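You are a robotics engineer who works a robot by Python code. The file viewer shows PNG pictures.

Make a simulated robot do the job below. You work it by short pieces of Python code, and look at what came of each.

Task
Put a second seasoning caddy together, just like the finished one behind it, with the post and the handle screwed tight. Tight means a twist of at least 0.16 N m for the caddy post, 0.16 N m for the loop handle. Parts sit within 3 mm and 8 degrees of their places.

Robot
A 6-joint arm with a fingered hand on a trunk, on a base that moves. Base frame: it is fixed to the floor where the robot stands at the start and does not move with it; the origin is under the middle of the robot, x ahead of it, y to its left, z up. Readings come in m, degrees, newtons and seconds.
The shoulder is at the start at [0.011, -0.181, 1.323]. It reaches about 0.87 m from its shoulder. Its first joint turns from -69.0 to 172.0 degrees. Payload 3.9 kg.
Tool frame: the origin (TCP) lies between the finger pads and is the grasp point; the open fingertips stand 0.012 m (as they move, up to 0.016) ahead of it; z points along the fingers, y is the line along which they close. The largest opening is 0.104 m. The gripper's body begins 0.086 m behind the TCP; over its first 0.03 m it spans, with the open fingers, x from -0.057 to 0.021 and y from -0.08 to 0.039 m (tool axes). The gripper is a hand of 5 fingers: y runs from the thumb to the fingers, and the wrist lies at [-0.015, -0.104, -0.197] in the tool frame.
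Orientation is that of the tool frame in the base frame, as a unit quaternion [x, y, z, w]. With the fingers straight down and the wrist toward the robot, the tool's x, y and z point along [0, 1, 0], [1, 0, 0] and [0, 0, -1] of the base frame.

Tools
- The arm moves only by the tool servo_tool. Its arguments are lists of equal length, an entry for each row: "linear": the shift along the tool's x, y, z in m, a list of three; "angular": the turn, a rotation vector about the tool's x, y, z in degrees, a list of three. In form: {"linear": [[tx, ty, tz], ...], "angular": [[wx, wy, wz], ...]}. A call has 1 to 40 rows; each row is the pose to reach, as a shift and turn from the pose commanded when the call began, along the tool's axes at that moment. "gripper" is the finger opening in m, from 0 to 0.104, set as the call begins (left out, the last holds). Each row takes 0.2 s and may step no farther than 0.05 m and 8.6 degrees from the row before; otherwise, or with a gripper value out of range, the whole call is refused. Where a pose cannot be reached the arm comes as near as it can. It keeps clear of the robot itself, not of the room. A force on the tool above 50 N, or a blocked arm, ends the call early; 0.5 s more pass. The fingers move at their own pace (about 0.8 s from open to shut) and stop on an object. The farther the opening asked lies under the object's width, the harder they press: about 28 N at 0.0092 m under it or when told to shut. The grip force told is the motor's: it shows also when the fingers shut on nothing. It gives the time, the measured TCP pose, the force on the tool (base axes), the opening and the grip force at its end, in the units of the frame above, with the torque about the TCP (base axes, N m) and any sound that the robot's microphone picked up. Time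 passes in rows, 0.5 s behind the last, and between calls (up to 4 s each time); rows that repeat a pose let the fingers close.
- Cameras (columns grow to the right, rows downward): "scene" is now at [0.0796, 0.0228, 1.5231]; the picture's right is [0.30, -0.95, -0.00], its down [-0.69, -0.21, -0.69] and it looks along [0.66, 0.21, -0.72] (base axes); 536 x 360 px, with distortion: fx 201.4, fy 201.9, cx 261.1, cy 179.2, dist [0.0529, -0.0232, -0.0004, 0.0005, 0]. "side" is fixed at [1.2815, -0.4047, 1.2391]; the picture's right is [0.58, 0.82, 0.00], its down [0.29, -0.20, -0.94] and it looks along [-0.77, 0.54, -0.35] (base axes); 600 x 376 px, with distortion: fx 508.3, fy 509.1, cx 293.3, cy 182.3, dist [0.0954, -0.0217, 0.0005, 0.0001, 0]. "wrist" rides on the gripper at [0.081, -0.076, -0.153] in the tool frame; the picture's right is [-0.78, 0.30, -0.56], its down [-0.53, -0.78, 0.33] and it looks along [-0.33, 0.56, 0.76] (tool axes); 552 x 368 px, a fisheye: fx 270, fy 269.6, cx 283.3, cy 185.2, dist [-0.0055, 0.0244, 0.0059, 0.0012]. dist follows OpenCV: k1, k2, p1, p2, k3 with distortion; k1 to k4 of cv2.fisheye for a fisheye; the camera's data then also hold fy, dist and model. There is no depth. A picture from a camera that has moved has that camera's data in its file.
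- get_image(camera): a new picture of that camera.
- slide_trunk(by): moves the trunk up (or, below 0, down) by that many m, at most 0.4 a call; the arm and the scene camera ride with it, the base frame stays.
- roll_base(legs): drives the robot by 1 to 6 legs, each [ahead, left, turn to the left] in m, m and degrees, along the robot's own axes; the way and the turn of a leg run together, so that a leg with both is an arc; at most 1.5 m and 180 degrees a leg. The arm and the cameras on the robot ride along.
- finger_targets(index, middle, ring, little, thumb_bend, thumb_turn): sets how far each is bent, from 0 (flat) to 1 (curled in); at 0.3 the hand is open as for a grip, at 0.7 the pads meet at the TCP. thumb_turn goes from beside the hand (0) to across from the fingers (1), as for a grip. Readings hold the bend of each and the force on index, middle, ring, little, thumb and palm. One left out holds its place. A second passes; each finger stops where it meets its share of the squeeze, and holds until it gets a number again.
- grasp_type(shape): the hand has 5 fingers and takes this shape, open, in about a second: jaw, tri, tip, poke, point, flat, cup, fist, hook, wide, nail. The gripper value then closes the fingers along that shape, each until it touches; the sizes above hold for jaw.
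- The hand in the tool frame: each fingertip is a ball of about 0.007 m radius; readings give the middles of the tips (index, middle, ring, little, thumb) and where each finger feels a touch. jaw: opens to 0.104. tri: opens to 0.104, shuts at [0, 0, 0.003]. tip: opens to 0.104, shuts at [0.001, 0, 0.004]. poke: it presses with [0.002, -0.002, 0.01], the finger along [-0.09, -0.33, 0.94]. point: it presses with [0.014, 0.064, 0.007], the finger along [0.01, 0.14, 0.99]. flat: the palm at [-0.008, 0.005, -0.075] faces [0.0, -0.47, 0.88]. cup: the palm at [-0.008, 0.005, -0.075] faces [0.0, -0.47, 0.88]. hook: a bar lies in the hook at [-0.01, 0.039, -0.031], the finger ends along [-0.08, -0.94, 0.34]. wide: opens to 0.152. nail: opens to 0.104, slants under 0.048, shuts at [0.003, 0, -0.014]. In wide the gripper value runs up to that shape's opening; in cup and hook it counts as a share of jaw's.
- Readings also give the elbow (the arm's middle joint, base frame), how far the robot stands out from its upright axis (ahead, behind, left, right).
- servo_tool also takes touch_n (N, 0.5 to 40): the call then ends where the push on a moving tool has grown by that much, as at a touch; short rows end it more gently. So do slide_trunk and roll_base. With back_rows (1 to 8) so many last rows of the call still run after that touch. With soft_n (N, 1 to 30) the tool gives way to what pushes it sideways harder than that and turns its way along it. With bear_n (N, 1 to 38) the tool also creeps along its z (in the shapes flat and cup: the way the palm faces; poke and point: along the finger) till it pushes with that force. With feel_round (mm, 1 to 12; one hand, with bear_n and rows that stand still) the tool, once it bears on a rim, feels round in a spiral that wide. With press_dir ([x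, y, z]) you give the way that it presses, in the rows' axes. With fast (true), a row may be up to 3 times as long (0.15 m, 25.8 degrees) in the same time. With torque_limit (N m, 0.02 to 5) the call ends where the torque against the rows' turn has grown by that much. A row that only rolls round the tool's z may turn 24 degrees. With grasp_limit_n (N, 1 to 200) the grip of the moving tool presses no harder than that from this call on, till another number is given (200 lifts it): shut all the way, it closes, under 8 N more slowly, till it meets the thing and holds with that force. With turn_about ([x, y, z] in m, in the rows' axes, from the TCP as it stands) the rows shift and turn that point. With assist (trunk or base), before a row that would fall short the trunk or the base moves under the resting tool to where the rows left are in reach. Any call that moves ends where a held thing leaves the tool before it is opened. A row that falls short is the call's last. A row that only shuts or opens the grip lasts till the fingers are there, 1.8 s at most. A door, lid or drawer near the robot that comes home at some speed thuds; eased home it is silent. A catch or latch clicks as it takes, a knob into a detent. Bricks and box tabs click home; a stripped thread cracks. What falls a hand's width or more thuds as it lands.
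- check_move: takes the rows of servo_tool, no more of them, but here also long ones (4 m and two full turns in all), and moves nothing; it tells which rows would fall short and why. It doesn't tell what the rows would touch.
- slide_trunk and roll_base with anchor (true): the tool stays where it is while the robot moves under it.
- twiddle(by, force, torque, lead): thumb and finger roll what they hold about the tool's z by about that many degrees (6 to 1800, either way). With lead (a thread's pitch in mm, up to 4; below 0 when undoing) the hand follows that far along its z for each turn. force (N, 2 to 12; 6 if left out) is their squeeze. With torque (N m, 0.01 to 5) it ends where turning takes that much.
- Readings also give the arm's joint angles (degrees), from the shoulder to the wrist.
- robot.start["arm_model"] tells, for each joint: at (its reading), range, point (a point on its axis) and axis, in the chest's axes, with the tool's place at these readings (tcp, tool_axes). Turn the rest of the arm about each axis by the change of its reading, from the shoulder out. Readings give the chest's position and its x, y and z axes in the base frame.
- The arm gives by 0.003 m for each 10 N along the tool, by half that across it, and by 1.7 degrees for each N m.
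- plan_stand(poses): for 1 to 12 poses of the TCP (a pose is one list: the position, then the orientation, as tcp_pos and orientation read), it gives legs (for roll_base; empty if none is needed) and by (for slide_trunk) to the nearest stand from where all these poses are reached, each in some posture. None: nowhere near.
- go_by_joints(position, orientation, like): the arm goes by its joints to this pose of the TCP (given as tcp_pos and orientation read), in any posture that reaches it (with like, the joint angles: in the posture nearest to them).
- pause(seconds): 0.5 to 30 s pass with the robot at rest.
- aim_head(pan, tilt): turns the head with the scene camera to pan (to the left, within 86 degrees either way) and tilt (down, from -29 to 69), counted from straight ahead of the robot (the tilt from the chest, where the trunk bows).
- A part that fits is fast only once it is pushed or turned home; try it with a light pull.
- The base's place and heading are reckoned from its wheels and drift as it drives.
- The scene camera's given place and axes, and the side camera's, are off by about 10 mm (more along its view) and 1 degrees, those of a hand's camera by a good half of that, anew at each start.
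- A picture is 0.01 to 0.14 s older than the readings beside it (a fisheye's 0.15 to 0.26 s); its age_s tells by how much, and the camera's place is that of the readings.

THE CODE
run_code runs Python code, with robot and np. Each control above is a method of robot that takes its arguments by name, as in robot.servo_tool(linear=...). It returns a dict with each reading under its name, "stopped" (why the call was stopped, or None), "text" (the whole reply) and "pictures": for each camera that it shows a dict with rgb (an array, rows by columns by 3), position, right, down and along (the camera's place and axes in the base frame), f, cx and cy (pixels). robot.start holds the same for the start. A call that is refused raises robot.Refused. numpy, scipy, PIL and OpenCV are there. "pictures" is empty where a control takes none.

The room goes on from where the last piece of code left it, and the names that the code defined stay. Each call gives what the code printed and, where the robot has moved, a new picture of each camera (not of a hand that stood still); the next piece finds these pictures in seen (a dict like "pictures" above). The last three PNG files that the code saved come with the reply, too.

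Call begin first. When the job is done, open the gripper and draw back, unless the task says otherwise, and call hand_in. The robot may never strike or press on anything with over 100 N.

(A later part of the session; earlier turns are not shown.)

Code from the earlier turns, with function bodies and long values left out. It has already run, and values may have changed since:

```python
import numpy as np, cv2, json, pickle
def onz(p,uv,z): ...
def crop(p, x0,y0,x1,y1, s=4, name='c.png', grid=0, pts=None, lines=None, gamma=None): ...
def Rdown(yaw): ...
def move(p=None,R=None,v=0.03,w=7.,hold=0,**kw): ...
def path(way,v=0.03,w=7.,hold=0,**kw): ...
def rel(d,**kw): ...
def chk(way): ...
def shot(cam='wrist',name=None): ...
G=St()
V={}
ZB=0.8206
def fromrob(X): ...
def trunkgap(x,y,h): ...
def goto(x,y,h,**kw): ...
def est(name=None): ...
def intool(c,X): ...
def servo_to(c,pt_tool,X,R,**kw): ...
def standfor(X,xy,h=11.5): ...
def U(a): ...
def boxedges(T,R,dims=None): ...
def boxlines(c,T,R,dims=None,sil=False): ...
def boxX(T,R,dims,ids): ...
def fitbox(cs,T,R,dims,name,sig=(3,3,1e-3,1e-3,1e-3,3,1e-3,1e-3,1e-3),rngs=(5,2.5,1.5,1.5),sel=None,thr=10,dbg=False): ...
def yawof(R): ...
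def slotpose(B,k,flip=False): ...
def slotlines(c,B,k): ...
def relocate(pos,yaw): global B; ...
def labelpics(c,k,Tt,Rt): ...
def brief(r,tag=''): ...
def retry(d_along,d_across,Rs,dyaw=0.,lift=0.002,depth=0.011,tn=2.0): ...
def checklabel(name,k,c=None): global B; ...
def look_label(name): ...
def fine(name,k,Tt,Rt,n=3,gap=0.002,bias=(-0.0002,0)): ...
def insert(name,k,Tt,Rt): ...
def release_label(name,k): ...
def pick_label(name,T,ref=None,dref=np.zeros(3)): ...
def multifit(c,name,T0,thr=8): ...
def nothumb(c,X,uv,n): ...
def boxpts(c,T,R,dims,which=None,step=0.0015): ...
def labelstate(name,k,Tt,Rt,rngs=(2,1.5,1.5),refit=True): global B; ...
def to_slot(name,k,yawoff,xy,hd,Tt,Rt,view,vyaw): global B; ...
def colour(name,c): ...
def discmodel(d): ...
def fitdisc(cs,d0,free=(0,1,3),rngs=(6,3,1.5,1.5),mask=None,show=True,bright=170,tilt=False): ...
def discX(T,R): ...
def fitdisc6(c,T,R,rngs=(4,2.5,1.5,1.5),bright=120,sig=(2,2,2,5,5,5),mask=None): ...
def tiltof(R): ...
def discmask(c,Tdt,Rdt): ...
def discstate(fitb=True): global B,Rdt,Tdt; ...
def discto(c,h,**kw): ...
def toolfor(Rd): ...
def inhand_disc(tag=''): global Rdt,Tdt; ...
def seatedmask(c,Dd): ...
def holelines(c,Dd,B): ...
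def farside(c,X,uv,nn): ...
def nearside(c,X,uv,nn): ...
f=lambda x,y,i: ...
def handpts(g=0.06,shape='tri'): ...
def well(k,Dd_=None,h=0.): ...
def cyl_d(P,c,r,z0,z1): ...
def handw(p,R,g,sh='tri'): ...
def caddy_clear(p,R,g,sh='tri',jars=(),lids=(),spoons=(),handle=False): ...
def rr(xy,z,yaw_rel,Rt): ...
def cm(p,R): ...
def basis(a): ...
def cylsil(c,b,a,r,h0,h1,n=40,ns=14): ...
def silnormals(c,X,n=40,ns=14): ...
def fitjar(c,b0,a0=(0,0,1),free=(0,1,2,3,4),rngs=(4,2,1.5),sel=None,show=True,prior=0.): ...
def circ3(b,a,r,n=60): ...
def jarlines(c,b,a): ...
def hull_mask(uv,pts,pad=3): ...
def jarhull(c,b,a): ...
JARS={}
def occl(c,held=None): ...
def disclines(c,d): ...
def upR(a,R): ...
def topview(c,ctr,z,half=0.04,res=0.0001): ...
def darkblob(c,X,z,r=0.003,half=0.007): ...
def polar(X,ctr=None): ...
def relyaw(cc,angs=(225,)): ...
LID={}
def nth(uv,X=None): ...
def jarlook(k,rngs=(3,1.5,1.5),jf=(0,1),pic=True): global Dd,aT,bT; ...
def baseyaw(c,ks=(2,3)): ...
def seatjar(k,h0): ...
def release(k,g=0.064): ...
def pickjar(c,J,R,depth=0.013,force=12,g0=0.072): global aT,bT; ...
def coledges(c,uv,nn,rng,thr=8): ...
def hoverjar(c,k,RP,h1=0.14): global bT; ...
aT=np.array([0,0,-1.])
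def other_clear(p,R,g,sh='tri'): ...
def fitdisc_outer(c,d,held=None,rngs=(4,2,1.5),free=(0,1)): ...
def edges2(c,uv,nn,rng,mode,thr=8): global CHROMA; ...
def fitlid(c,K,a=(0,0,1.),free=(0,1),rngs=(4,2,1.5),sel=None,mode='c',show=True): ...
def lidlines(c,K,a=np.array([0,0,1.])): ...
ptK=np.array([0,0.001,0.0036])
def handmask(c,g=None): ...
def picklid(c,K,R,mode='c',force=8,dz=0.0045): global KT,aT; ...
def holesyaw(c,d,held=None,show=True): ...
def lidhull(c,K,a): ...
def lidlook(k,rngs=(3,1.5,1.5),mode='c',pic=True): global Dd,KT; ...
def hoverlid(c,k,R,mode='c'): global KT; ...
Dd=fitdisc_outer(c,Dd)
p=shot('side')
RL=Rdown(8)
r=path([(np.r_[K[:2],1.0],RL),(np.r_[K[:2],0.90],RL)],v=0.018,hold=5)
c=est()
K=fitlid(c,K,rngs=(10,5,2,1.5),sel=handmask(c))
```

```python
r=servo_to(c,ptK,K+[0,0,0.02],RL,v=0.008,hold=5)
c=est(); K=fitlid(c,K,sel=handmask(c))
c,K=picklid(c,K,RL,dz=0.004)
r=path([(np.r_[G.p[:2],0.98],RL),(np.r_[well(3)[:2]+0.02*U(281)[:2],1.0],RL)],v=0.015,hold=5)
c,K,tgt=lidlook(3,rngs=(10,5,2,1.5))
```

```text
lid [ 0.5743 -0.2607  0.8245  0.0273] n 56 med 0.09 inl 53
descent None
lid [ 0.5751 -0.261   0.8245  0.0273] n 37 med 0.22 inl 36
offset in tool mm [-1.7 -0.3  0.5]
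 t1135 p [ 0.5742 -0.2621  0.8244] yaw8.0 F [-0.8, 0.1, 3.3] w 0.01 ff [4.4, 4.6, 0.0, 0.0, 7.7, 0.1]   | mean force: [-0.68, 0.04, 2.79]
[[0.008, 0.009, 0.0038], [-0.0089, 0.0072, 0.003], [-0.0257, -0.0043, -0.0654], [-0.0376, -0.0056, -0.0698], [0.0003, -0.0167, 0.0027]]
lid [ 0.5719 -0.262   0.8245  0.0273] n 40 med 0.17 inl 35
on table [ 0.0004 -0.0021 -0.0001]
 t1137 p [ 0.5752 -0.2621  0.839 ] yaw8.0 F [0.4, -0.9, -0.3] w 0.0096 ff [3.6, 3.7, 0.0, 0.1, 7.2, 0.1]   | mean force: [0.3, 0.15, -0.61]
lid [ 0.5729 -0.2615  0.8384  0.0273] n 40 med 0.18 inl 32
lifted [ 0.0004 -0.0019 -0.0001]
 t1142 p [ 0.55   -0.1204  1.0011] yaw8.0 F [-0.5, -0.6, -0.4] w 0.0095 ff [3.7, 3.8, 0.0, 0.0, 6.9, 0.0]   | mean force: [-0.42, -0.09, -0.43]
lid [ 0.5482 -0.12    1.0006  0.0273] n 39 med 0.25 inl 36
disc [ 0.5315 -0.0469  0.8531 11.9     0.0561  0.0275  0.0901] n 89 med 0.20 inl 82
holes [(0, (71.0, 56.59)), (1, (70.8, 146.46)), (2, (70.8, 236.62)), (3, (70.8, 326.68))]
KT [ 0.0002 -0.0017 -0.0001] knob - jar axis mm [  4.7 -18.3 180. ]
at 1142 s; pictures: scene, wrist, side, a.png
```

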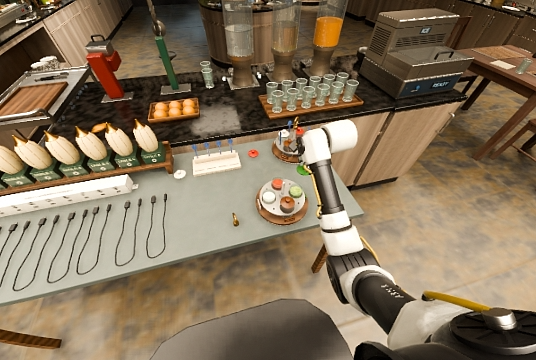

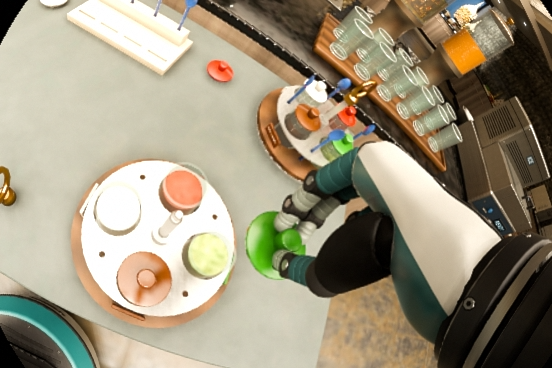

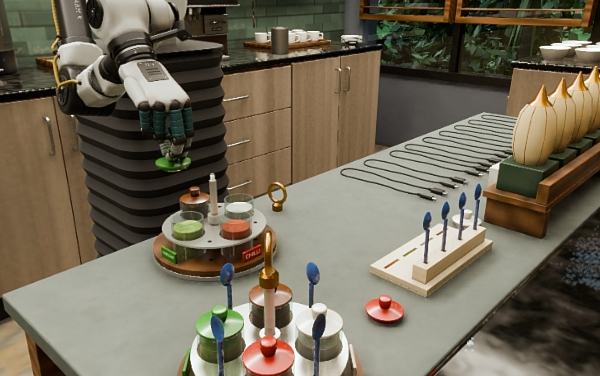

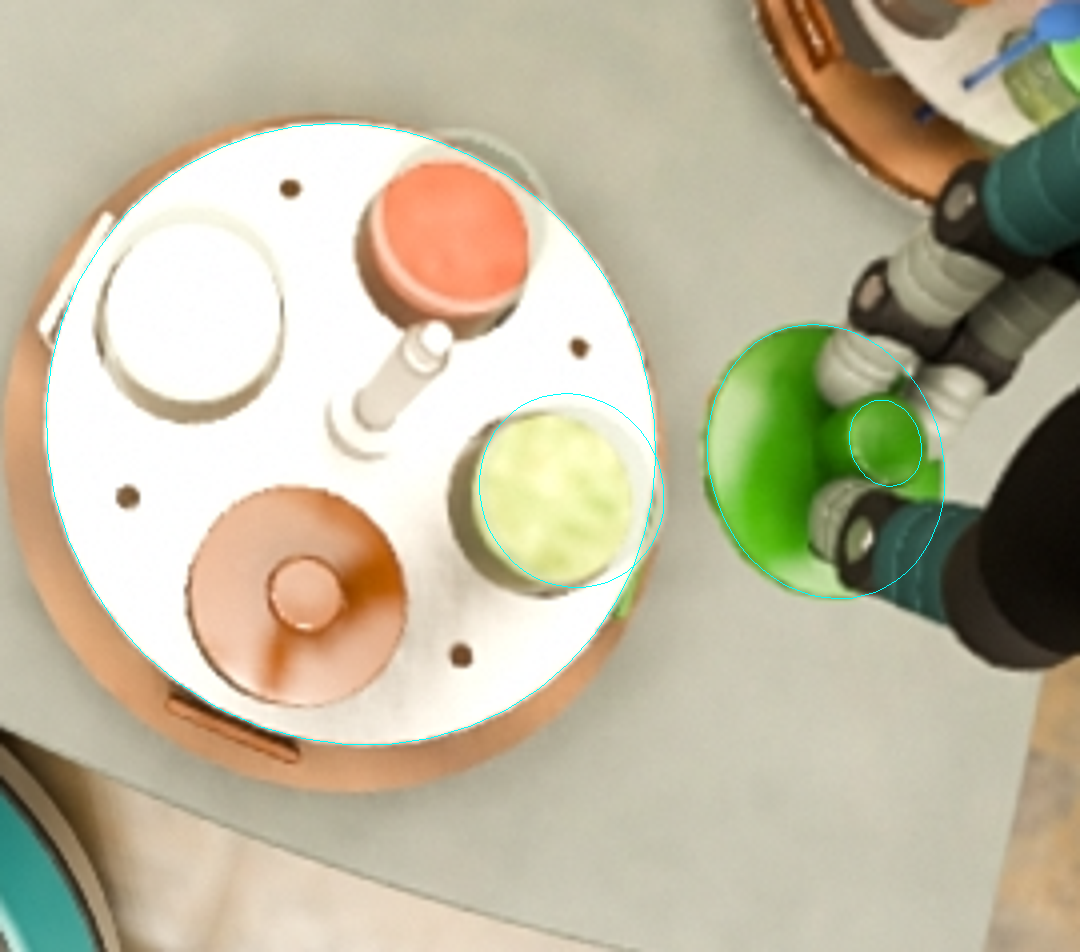

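```python
Dd[3]=11.6; KT=intool(c,K)
c,K,tgt=hoverlid(c,3,RL)
def seatlid(k,mode='c'):
    r=rel([0,0,-0.017],v=0.0007,touch_n=2,hold=1); r=move(hold=3)
    c,K,tgt=lidlook(k,mode=mode,pic=False); crop(c,220,180,340,310,7,'b.png')
    return c,K,tgt
c,K,tgt=seatlid(3)
p=shot('side'); crop(p,150,180,230,250,10,'c.png')
```

```text
lid [ 0.5436 -0.1026  0.9267  0.0273] n 39 med 0.25 inl 30
disc [ 0.533  -0.0478  0.8531 11.6     0.0561  0.0275  0.0901] n 64 med 0.14 inl 63
holes [(0, (70.9, 56.66)), (1, (70.7, 145.97)), (2, (70.7, 236.48)), (3, (70.8, 326.87))]
KT [ 0.0005 -0.002  -0.0001] knob - jar axis mm [ -1.1   0.1 106.1]
lid [ 0.5447 -0.1016  0.9152  0.0273] n 40 med 0.25 inl 36
disc [ 0.5325 -0.0467  0.8531 11.6     0.0561  0.0275  0.0901] n 65 med 0.15 inl 60
holes [(0, (70.9, 56.59)), (1, (70.7, 146.13)), (2, (70.7, 236.65)), (3, (71.0, 326.86))]
KT [ 0.0006 -0.0019 -0.0001] knob - jar axis mm [ 0.4 -0.1 94.6]
!! err 0.0083 0.3
 t1154 p [ 0.5461 -0.1022  0.9058] yaw8.0 F [-0.7, -0.7, 0.8] w 0.009 ff [4.9, 3.7, 0.0, 0.0, 7.4, 0.0] STOP:stopped in row 18: the force on the tool changed by as much  
 t1155 p [ 0.5462 -0.1022  0.9058] yaw8.0 F [-0.9, -0.1, 0.2] w 0.009 ff [4.8, 3.9, 0.0, 0.0, 7.3, 0.1]   | mean force: [-0.15, -0.12, 0.55]
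lid [ 0.5447 -0.1019  0.9052  0.0273] n 40 med 0.24 inl 34
disc [ 0.5318 -0.0478  0.8531 11.6     0.0561  0.0275  0.0901] n 62 med 0.20 inl 52
holes [(1, (70.7, 146.0)), (2, (70.5, 236.66)), (3, (71.1, 326.98))]
KT [ 0.0004 -0.0014 -0.0001] knob - jar axis mm [ 1.2  0.7 84.6]
at 1155 s; pictures: scene, wrist, side, a.png, b.png, c.png
```

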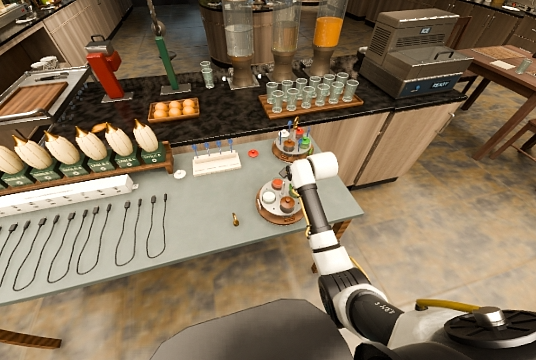

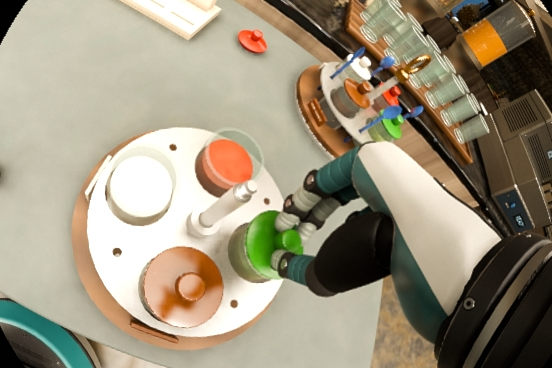

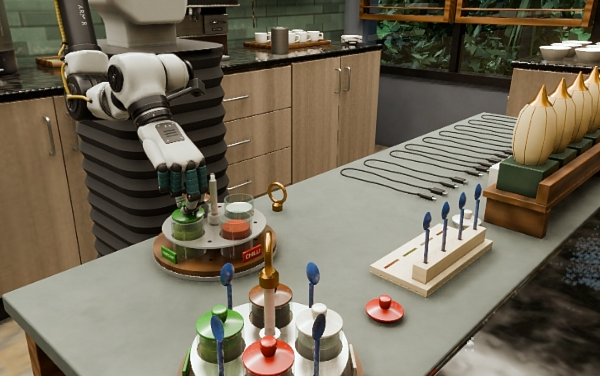

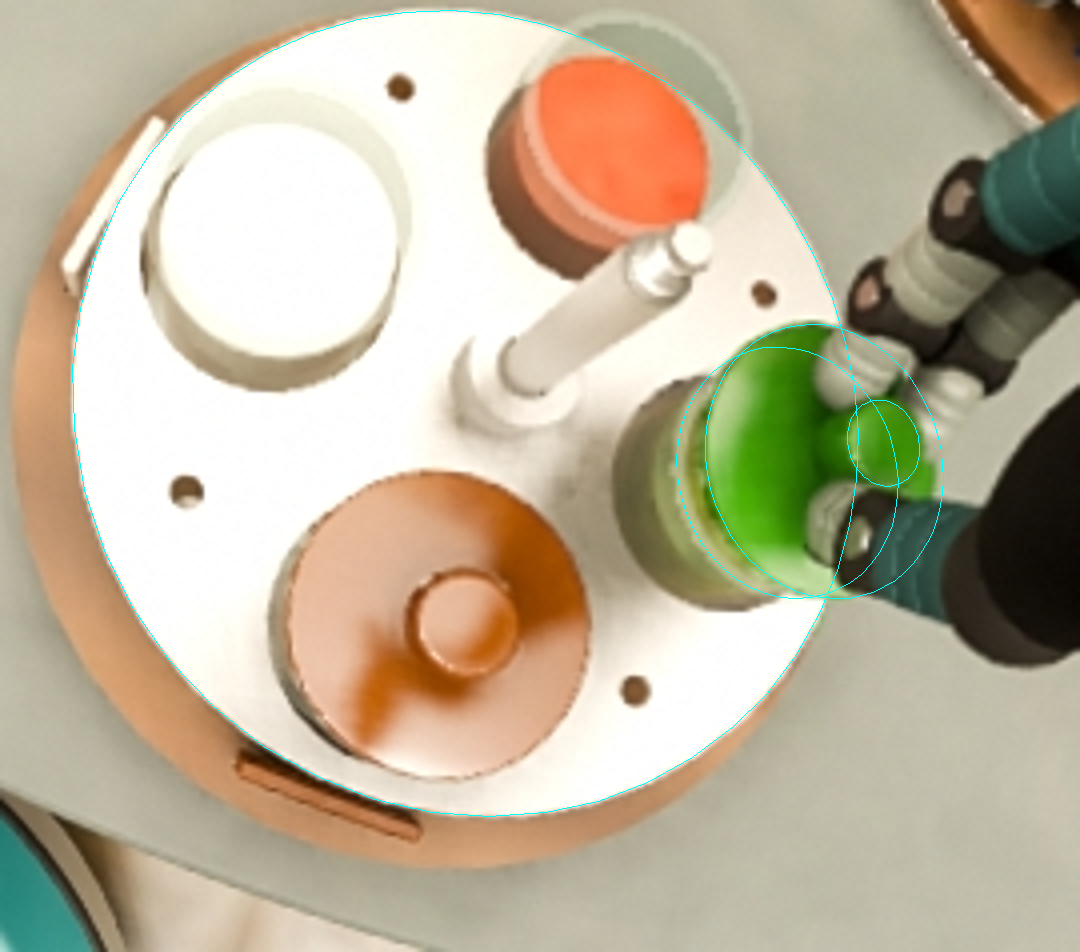

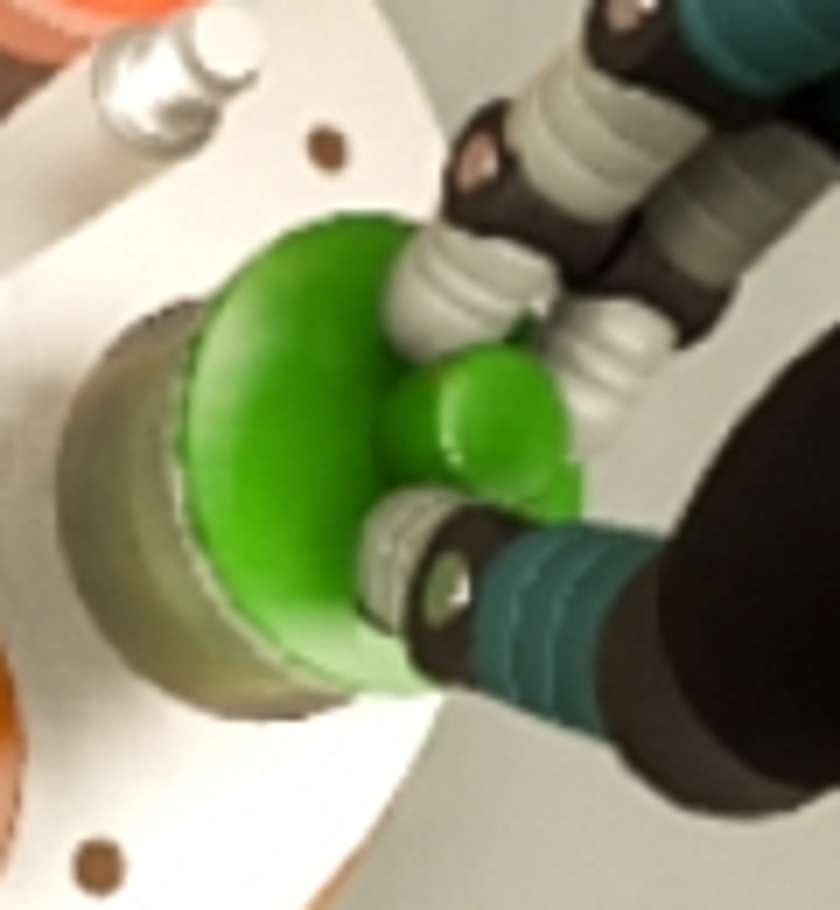

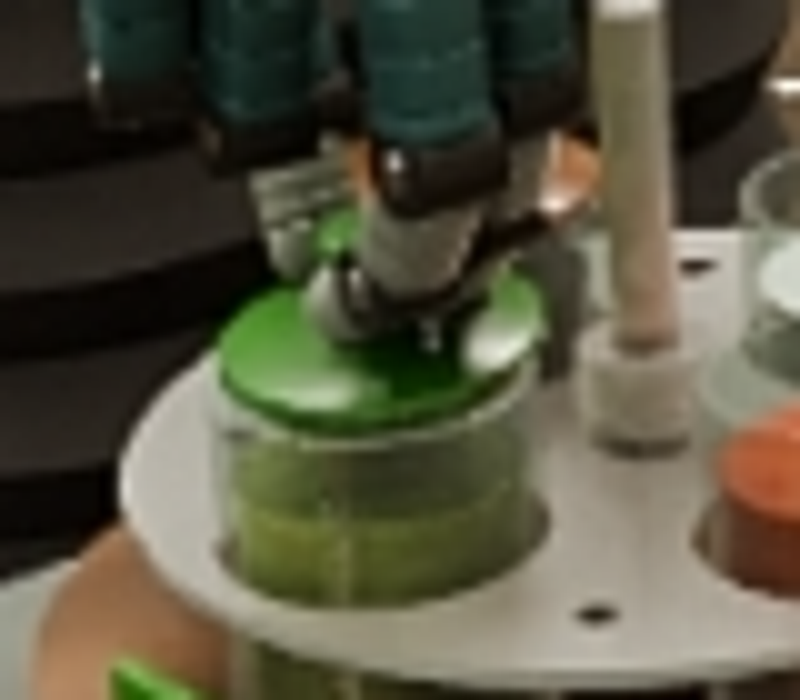

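```python
def droplid(k,mode='c'):
    global Dd
    r=move(gripper=0.018,hold=5,quiet=True)
    r=move(gripper=0.028,hold=3,quiet=True)
    r=rel([0,0,0.02],v=0.004,touch_n=3,quiet=True); assert r['stopped'] is None
    r=rel([0,0,0.03],v=0.01,hold=4)
    JARS[k]=0.072
    c=est(); Dd=fitdisc_outer(c,Dd)
    K=fitlid(c,well(k,h=0.082),sel=handmask(c),mode=mode); print((K-well(k))*1000)
    crop(c,195,200,305,310,8,'b.png')
    p=shot('side'); crop(p,150,160,290,260,7,'c.png')
    return c
c=droplid(3)
```

```text
t1161 p [ 0.5471 -0.1006  0.9546] yaw8.0 F [0.5, 0.3, -0.1] w 0.0294 ff [0.0, 0.0, 0.0, 0.1, 0.0, 0.0]   | mean force: [0.15, -0.36, 0.05]
disc [ 0.5329 -0.0465  0.8531 11.6     0.0561  0.0275  0.0901] n 70 med 0.17 inl 66
lid [ 0.546  -0.1013  0.9026  0.0273] n 58 med 0.30 inl 35
[ 1.9183  0.0321 82.    ]
at 1161 s; pictures: scene, wrist, side, b.png, c.png
```

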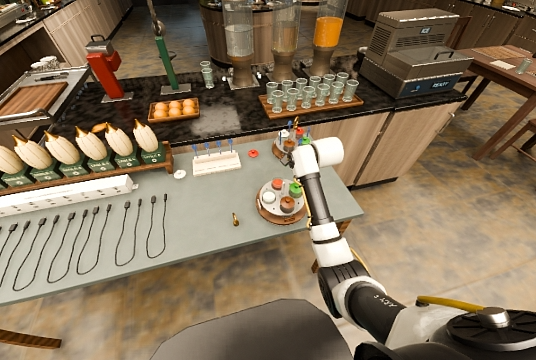

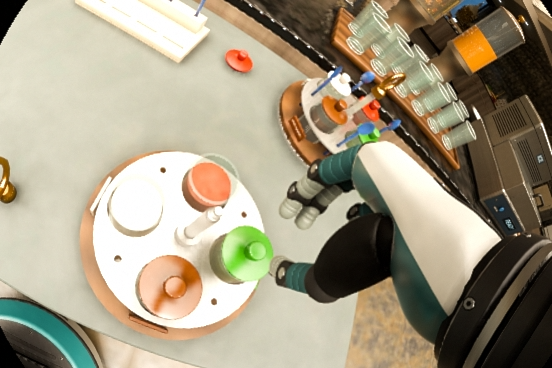

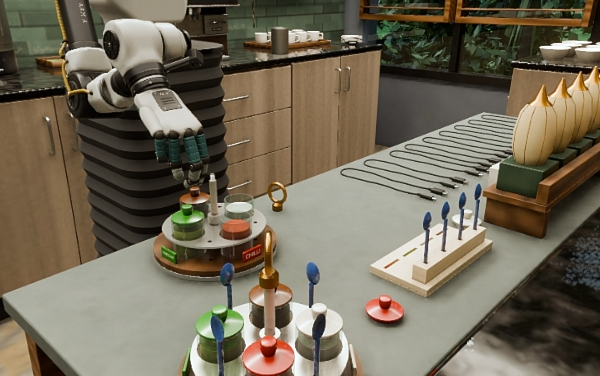

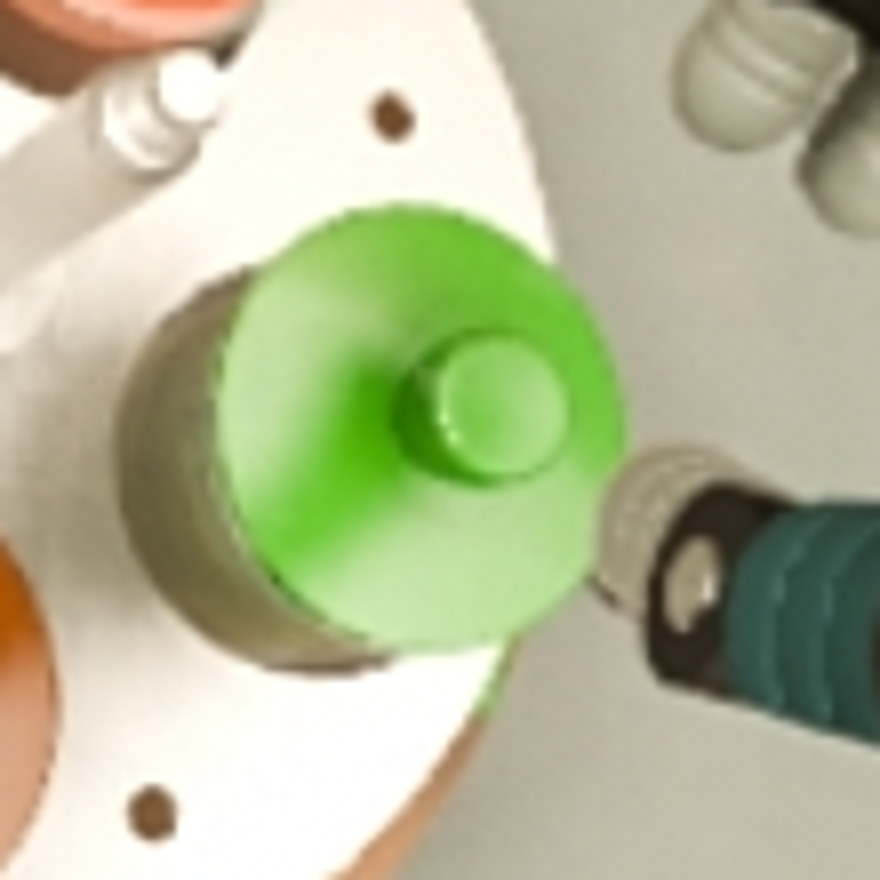

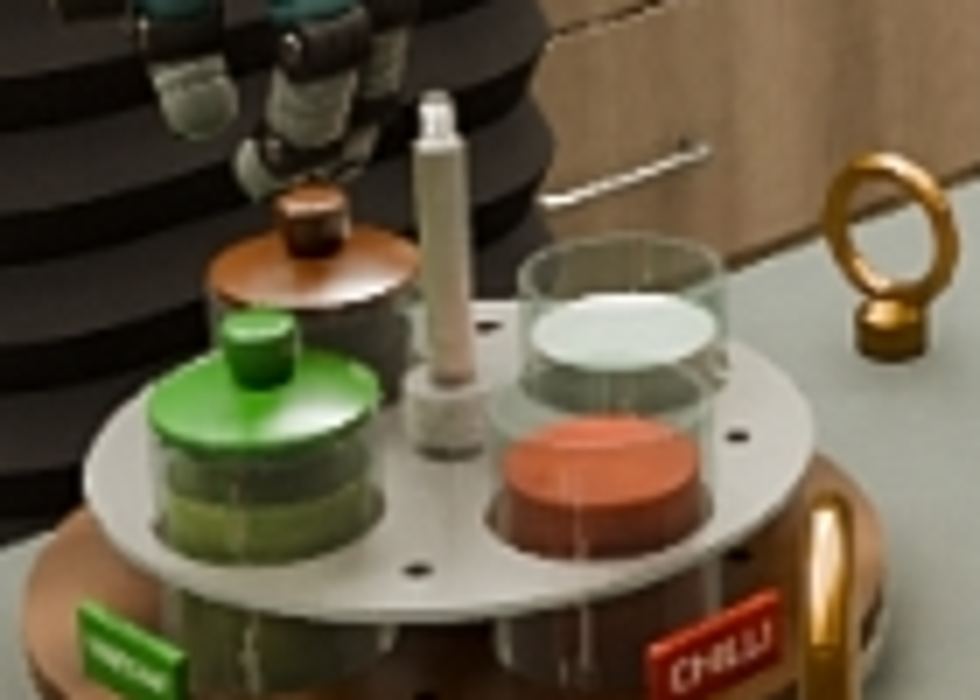

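```python
print((onz(c,(257.4,249.9),ZB+0.082)-well(3))*1000, (onz(c,(174.5,287.3),ZB+0.082)-well(2))*1000)
K2=fitlid(c,well(2,h=0.082),sel=handmask(c)); print((K2-well(2))*1000)
LID['red']=onz(c,(239.8,54.5),0.8245); print(LID['red'])
for h in (11.5,):
  for xy in [(0.64,-0.3),(0.64,-0.24),(0.66,-0.28),(0.68,-0.25)]:
    st=standfor(LID['red'],xy,h); print(h,xy,np.round(st,3),round(trunkgap(*st),3),[(yr,)+tuple(np.round(rr(xy,0.823,yr,np.eye(3))[1:],1).tolist()) for yr in (-15,0,15,30,45)])
print(G.last['chest position'],G.last['trunk travel left (down, up)'])
```

```text
[ 1.8095  0.5344 82.    ] [ 0.5851  0.4587 82.    ]
lid [ 0.479  -0.0571  0.9026  0.0273] n 64 med 0.25 inl 51
[ 1.0325  0.6075 82.    ]
[0.8349 0.067  0.8245]
11.5 (0.64, -0.3) [ 0.148  0.233 11.5  ] 0.043 [(-15, 0.0, 28.0), (0, 0.0, 31.0), (15, 0.0, 33.0), (30, 7.4, 8.0), (45, 32.5, 14.0)]
11.5 (0.64, -0.24) [ 0.16   0.175 11.5  ] 0.043 [(-15, 0.1, 22.0), (0, 0.0, 25.0), (15, 0.0, 27.0), (30, 0.1, 30.0), (45, 13.7, 0.0)]
11.5 (0.66, -0.28) [ 0.132  0.21  11.5  ] 0.063 [(-15, 0.1, 26.0), (0, 0.0, 27.0), (15, 2.5, 14.0), (30, 22.3, 6.0), (45, 42.5, 10.0)]
11.5 (0.68, -0.25) [ 0.119  0.176 11.5  ] 0.083 [(-15, 7.0, 11.0), (0, 7.9, 15.0), (15, 20.5, 6.0), (30, 32.7, 6.0), (45, 50.2, 7.0)]
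[-0.0604, 0.0592, 1.3214] [-0.425, 0.032]
at 1161 s; pictures: none, as the robot has not moved
```

```python
RL=Rdown(10)
path([(np.r_[G.p[:2],1.04],G.R),(fromrob([0.52,-0.28,1.04]),RL)],v=0.02,quiet=True,gripper=0.03)
K=np.array([0.840,0.061,0.8245])
goto(*standfor(K,(0.648,-0.26),11.5))
way=[(np.r_[K[:2],1.04],RL),(np.r_[K[:2],0.90],RL)]
print(chk(way+[(K,RL)]))
r=path(way,v=0.018,hold=5)
c=est(); K=fitlid(c,K,rngs=(10,5,2,1.5),sel=handmask(c))
crop(c,150,160,350,330,5,'a.png',lines=lidlines(c,K))
```

```text
roll t1165 p [0.7285 0.0261 1.0377] yaw10.6 F [0.6, 0.4, -0.8] w 0.0307 ff [0.1, 0.1, 0.1, 0.0, 0.0, 0.0]  
  base [0.1616, 0.1951, 11.5] q [25.0, 11.3, 0.0, 110.9, 10.3, -98.1, 4.7]
(np.float64(0.0), np.float64(20.0), array([ 36.,   4.,   0.,  50.,   4., -49.,  -1.]))
 t1169 p [0.8423 0.0606 0.901 ] yaw10.2 F [-0.3, -0.7, 0.7] w 0.0307 ff [0.0, 0.1, 0.0, 0.0, 0.0, 0.0]   | mean force: [0.1, 0.12, 0.1]
lid [0.8471 0.0673 0.8245 0.0273] n 64 med 0.12 inl 64
at 1169 s; pictures: scene, wrist, side, a.png
```

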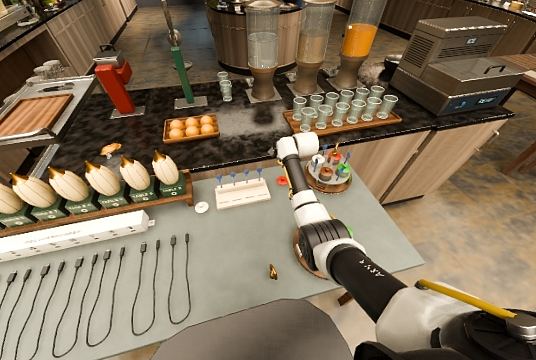

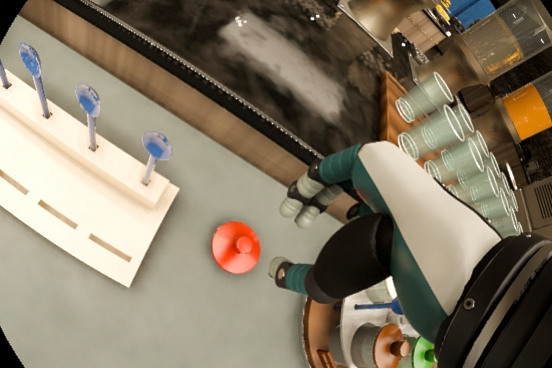

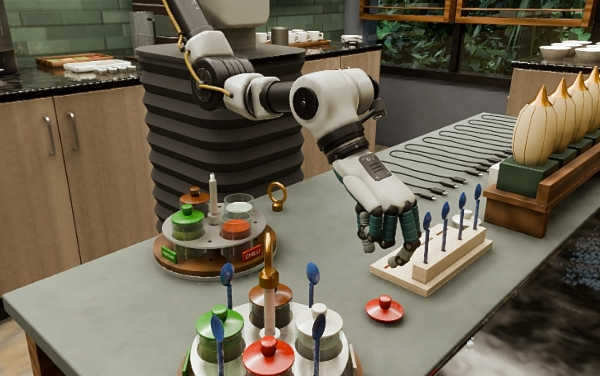

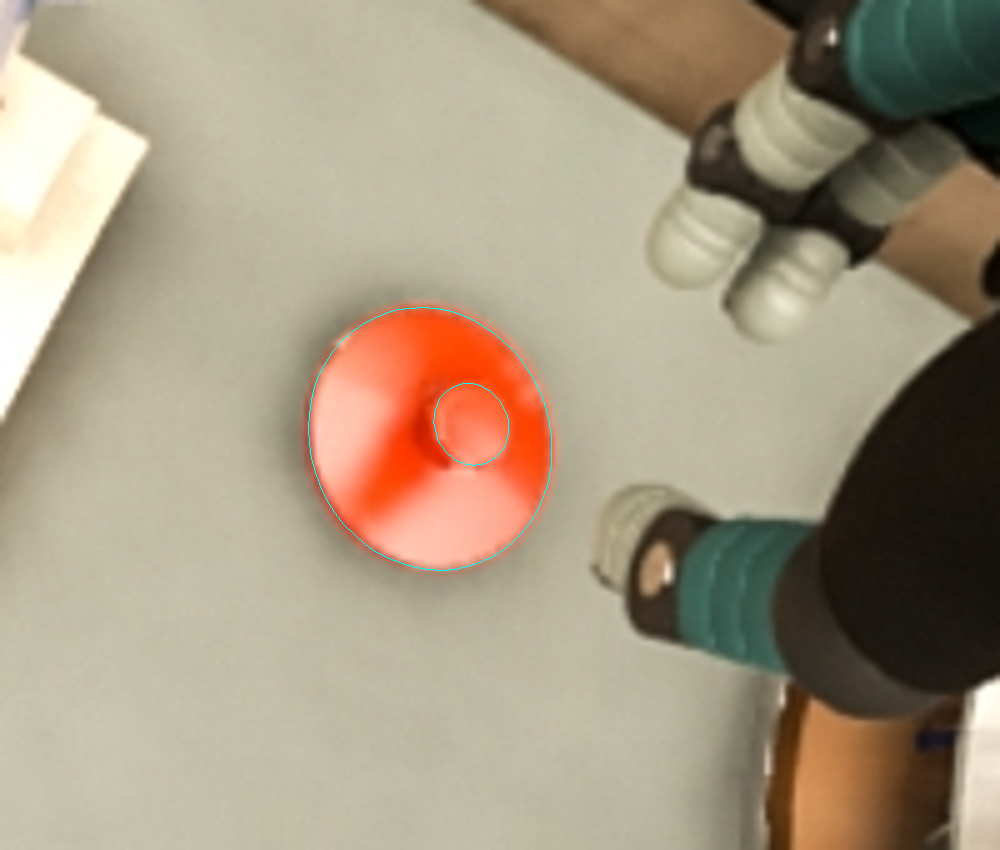

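```python
V['rack_a']=c; V['rack_a_K']=K.copy()
r=servo_to(c,ptK,K+[0,0,0.02],RL,v=0.008,hold=5)
c=est(); V['rack_b']=c; K=fitlid(c,K,sel=handmask(c))
c,K=picklid(c,K,RL,dz=0.004)
print(fitlid(c,K,c['tR']@aT,sel=handmask(c)))
```

```text
lid [0.8473 0.0665 0.8245 0.0273] n 54 med 0.10 inl 50
descent None
lid [0.8478 0.0667 0.8245 0.0273] n 37 med 0.10 inl 37
offset in tool mm [0.3 0.7 0.3]
 t1180 p [0.847  0.0665 0.8256] yaw10.1 F [0.1, 0.4, 0.9] w 0.0101 ff [1.8, 5.6, 0.0, 0.0, 6.1, 0.1]   | mean force: [0.22, 0.21, 0.88]
[[0.0082, 0.0107, 0.0035], [-0.0088, 0.0091, 0.004], [-0.0256, -0.0038, -0.0651], [-0.0369, -0.0065, -0.0695], [0.0001, -0.0167, 0.0034]]
lid [0.847  0.0658 0.8245 0.0273] n 41 med 0.19 inl 32
on table [-0.0004 -0.0003  0.0006]
 t1182 p [0.847  0.0666 0.8404] yaw10.1 F [0.5, -0.1, 0.1] w 0.0087 ff [2.6, 6.0, 0.0, 0.0, 7.7, 0.0]   | mean force: [0.18, -0.08, -0.33]
lid [0.8467 0.0665 0.8395 0.0273] n 40 med 0.18 inl 39
lifted [ 0.0001 -0.0004  0.0006]
lid [0.8468 0.0665 0.8395 0.0273] n 40 med 0.15 inl 39
[0.8468 0.0665 0.8395]
at 1182 s; pictures: scene, wrist, side, a.png
```

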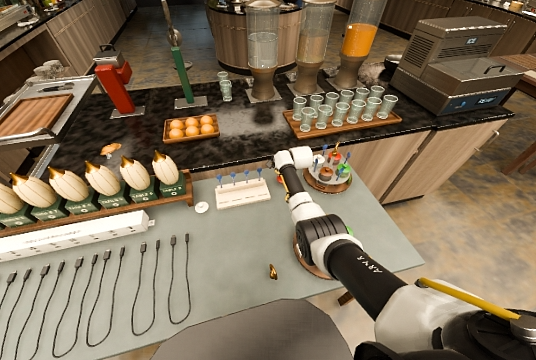

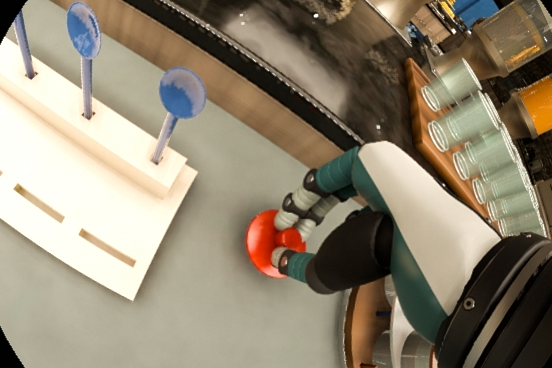

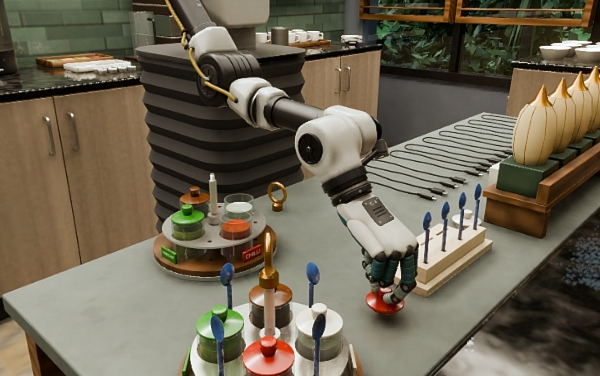

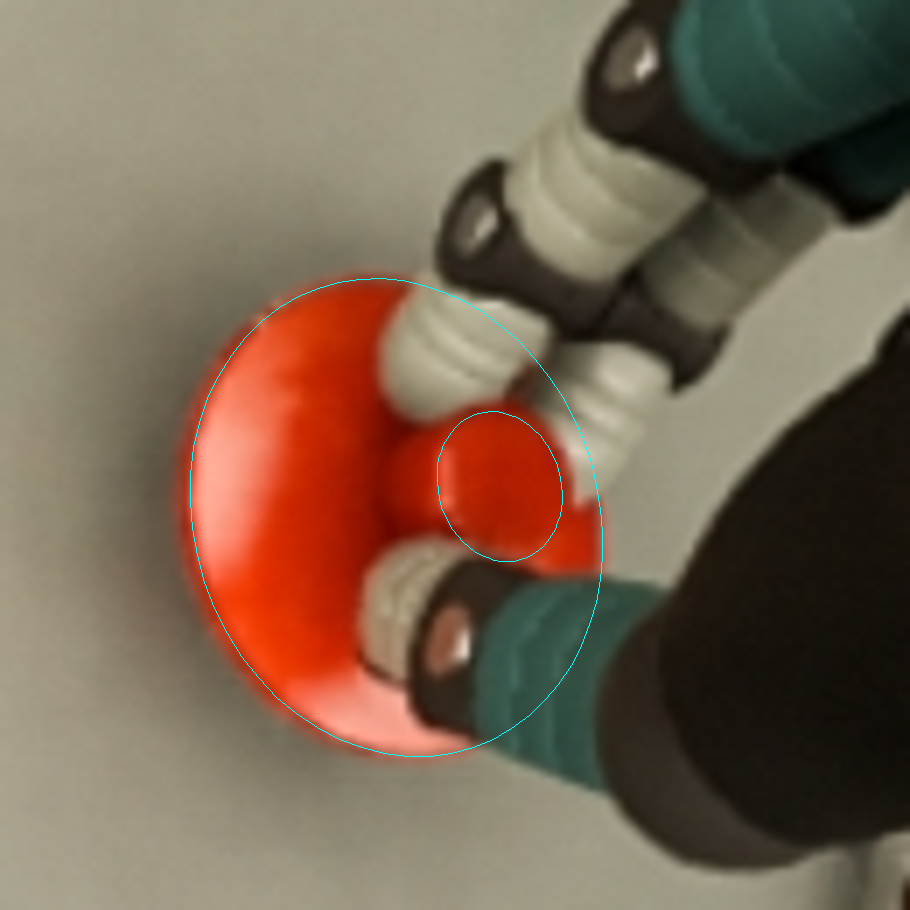

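```python
V['rack_c']=c
r=path([(np.r_[G.p[:2],0.93],RL),(np.r_[fromrob([0.58,-0.28,0])[:2],1.03],RL),(fromrob([0.51,-0.32,1.03]),Rdown(40))],v=0.015,w=5,hold=1)
assert r['stopped'] is None
goto(*standfor(well(0),(0.50,-0.33),11.5))
RL=Rdown(72)
r=path([(np.r_[well(0)[:2]+0.015*U(11)[:2],1.01],RL)],v=0.012,w=5,hold=5)
c,K,tgt=lidlook(0,rngs=(10,5,2,1.5)); crop(c,220,170,350,300,6,'b.png',lines=lidlines(c,K,c['tR']@aT))
```

```text
t1188 p [ 0.7245 -0.0165  1.0314] yaw39.8 F [-0.2, -0.1, -0.3] w 0.0091 ff [2.5, 5.4, 0.1, 0.1, 7.7, 0.0]  
roll t1189 p [ 0.5942 -0.0232  1.0313] yaw39.6 F [0.1, 0.1, -0.1] w 0.0093 ff [2.1, 6.6, 0.1, 0.1, 8.3, 0.0]  
  base [0.0355, 0.19, 11.6] q [23.3, 31.3, 0.0, 107.0, 46.9, -91.4, -13.5]
 t1192 p [ 0.6028 -0.035   1.0103] yaw71.8 F [-0.7, 0.7, -0.5] w 0.0091 ff [1.7, 6.3, 0.0, 0.0, 7.6, 0.0]   | mean force: [-0.18, 0.04, -0.73]
lid [ 0.6027 -0.034   1.0096  0.0273] n 40 med 0.17 inl 38
disc [ 0.5318 -0.046   0.8531 11.6     0.0561  0.0275  0.0901] n 70 med 0.13 inl 70
holes [(0, (70.7, 56.63)), (1, (70.9, 146.53)), (2, (70.8, 236.63)), (3, (70.6, 326.63))]
KT [-0.0006 -0.0006  0.0006] knob - jar axis mm [ 15.9   0.  189. ]
at 1192 s; pictures: scene, wrist, side, a.png, b.png
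```

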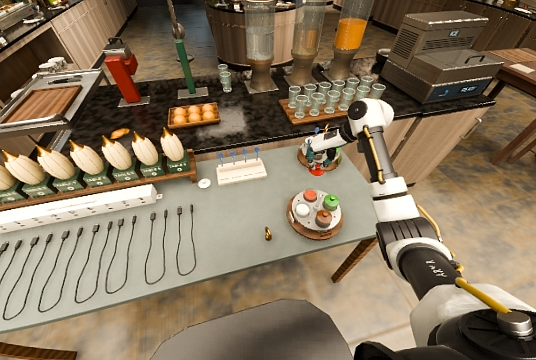

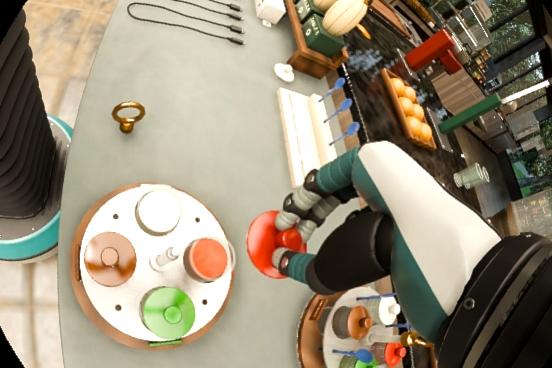

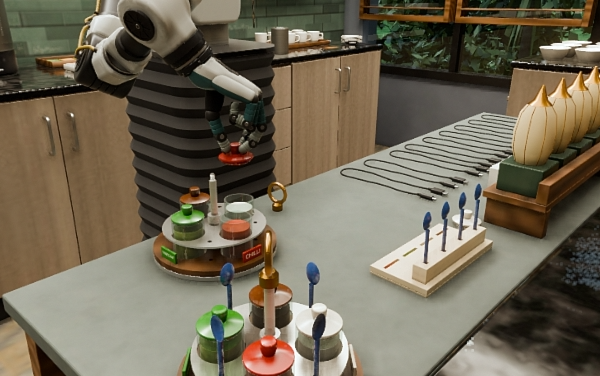

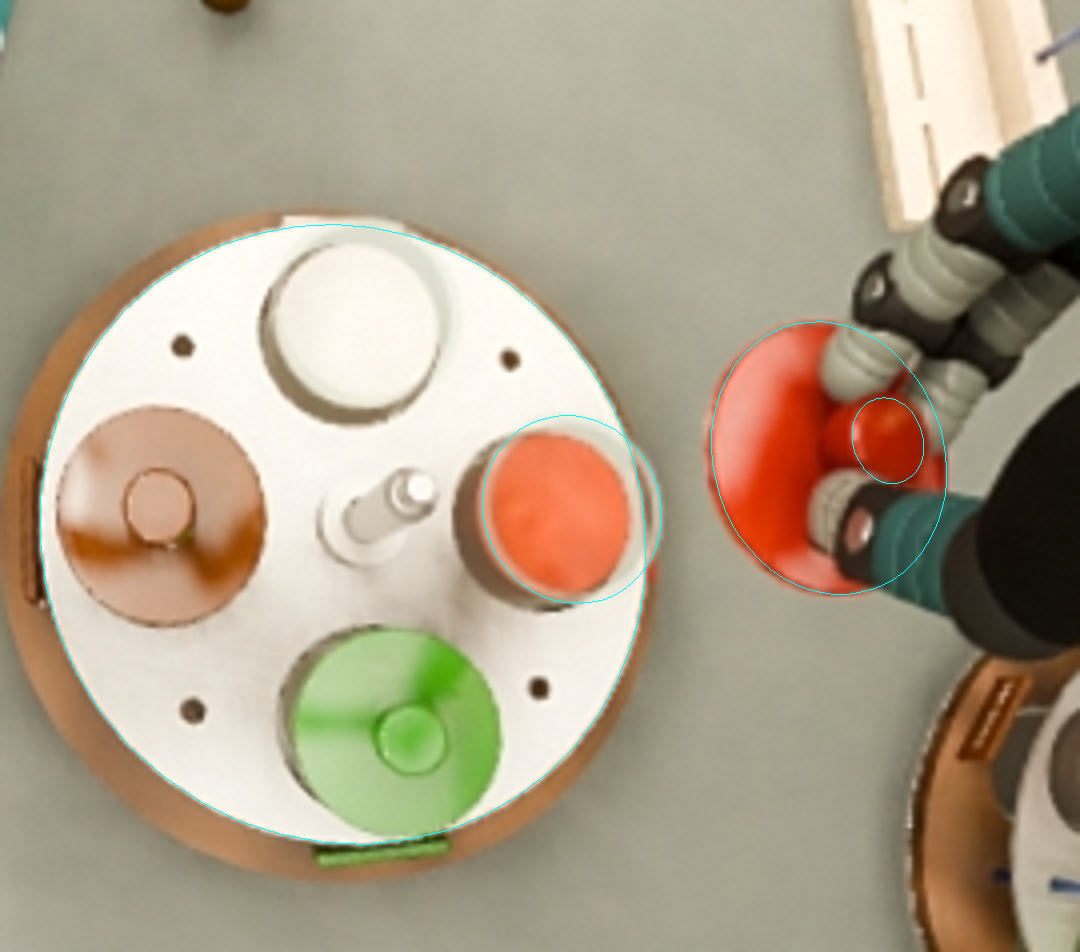

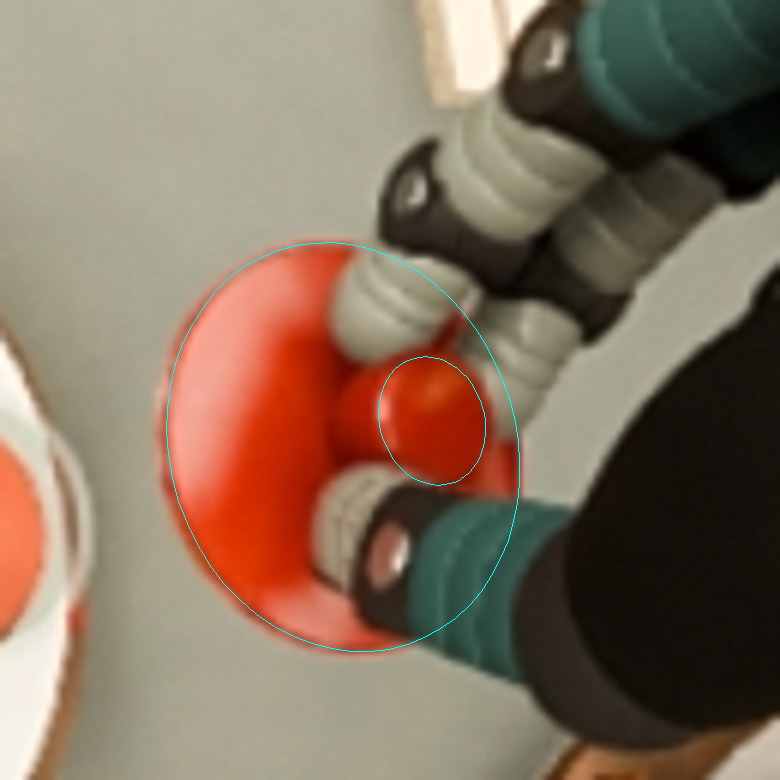

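```python
V['lids2']=c; V['lids2_D']=Dd.copy()
for k in (2,3): print(k,((fitlid(c,well(k,h=0.082))-well(k))*1000).round(1))
KT=intool(c,K)
c,K,tgt=hoverlid(c,0,RL)
c,K,tgt=seatlid(0)
p=shot('side'); crop(p,195,180,275,250,10,'c.png')
```

```text
lid [ 0.4777 -0.0572  0.9026  0.0273] n 64 med 0.14 inl 56
2 [ 0.8  0.1 82. ]
lid [ 0.5447 -0.1006  0.9026  0.0273] n 64 med 0.24 inl 52
3 [ 1.7  0.2 82. ]
lid [ 0.5866 -0.0344  0.9272  0.0273] n 40 med 0.23 inl 29
disc [ 0.5332 -0.0445  0.8531 11.6     0.0561  0.0275  0.0901] n 59 med 0.16 inl 57
holes [(0, (70.8, 56.71)), (1, (70.7, 146.7)), (2, (70.8, 236.64))]
KT [-0.0004 -0.0009  0.0006] knob - jar axis mm [ -1.6  -1.8 106.6]
lid [ 0.588  -0.0326  0.9143  0.0273] n 37 med 0.20 inl 25
disc [ 0.5328 -0.0447  0.8531 11.6     0.0561  0.0275  0.0901] n 60 med 0.18 inl 54
holes [(0, (70.7, 56.6)), (1, (70.7, 146.59)), (2, (70.9, 236.69))]
KT [-0.0007 -0.0005  0.0006] knob - jar axis mm [ 0.3  0.1 93.7]
!! err 0.0037 0.2
 t1205 p [ 0.5892 -0.0335  0.9004] yaw71.7 F [-0.6, -0.8, -0.3] w 0.0092 ff [1.8, 6.5, 0.1, 0.1, 8.0, 0.1] STOP:stopped in row 24: the force on the tool changed by as much  
 t1206 p [ 0.5879 -0.032   0.901 ] yaw71.7 F [0.8, -0.2, 0.0] w 0.0092 ff [1.8, 6.9, 0.1, 0.0, 7.9, 0.0]   | mean force: [0.22, -0.09, -0.19]
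lid [ 0.5894 -0.0316  0.9003  0.0273] n 39 med 0.25 inl 32
disc [ 0.5333 -0.0445  0.8531 11.6     0.0561  0.0275  0.0901] n 51 med 0.14 inl 50
holes [(0, (70.8, 56.76)), (1, (70.8, 146.58)), (2, (70.8, 236.59))]
KT [-0.0011 -0.0004  0.0006] knob - jar axis mm [ 1.1  1.  79.7]
at 1206 s; pictures: scene, wrist, side, a.png, b.png, c.png
```

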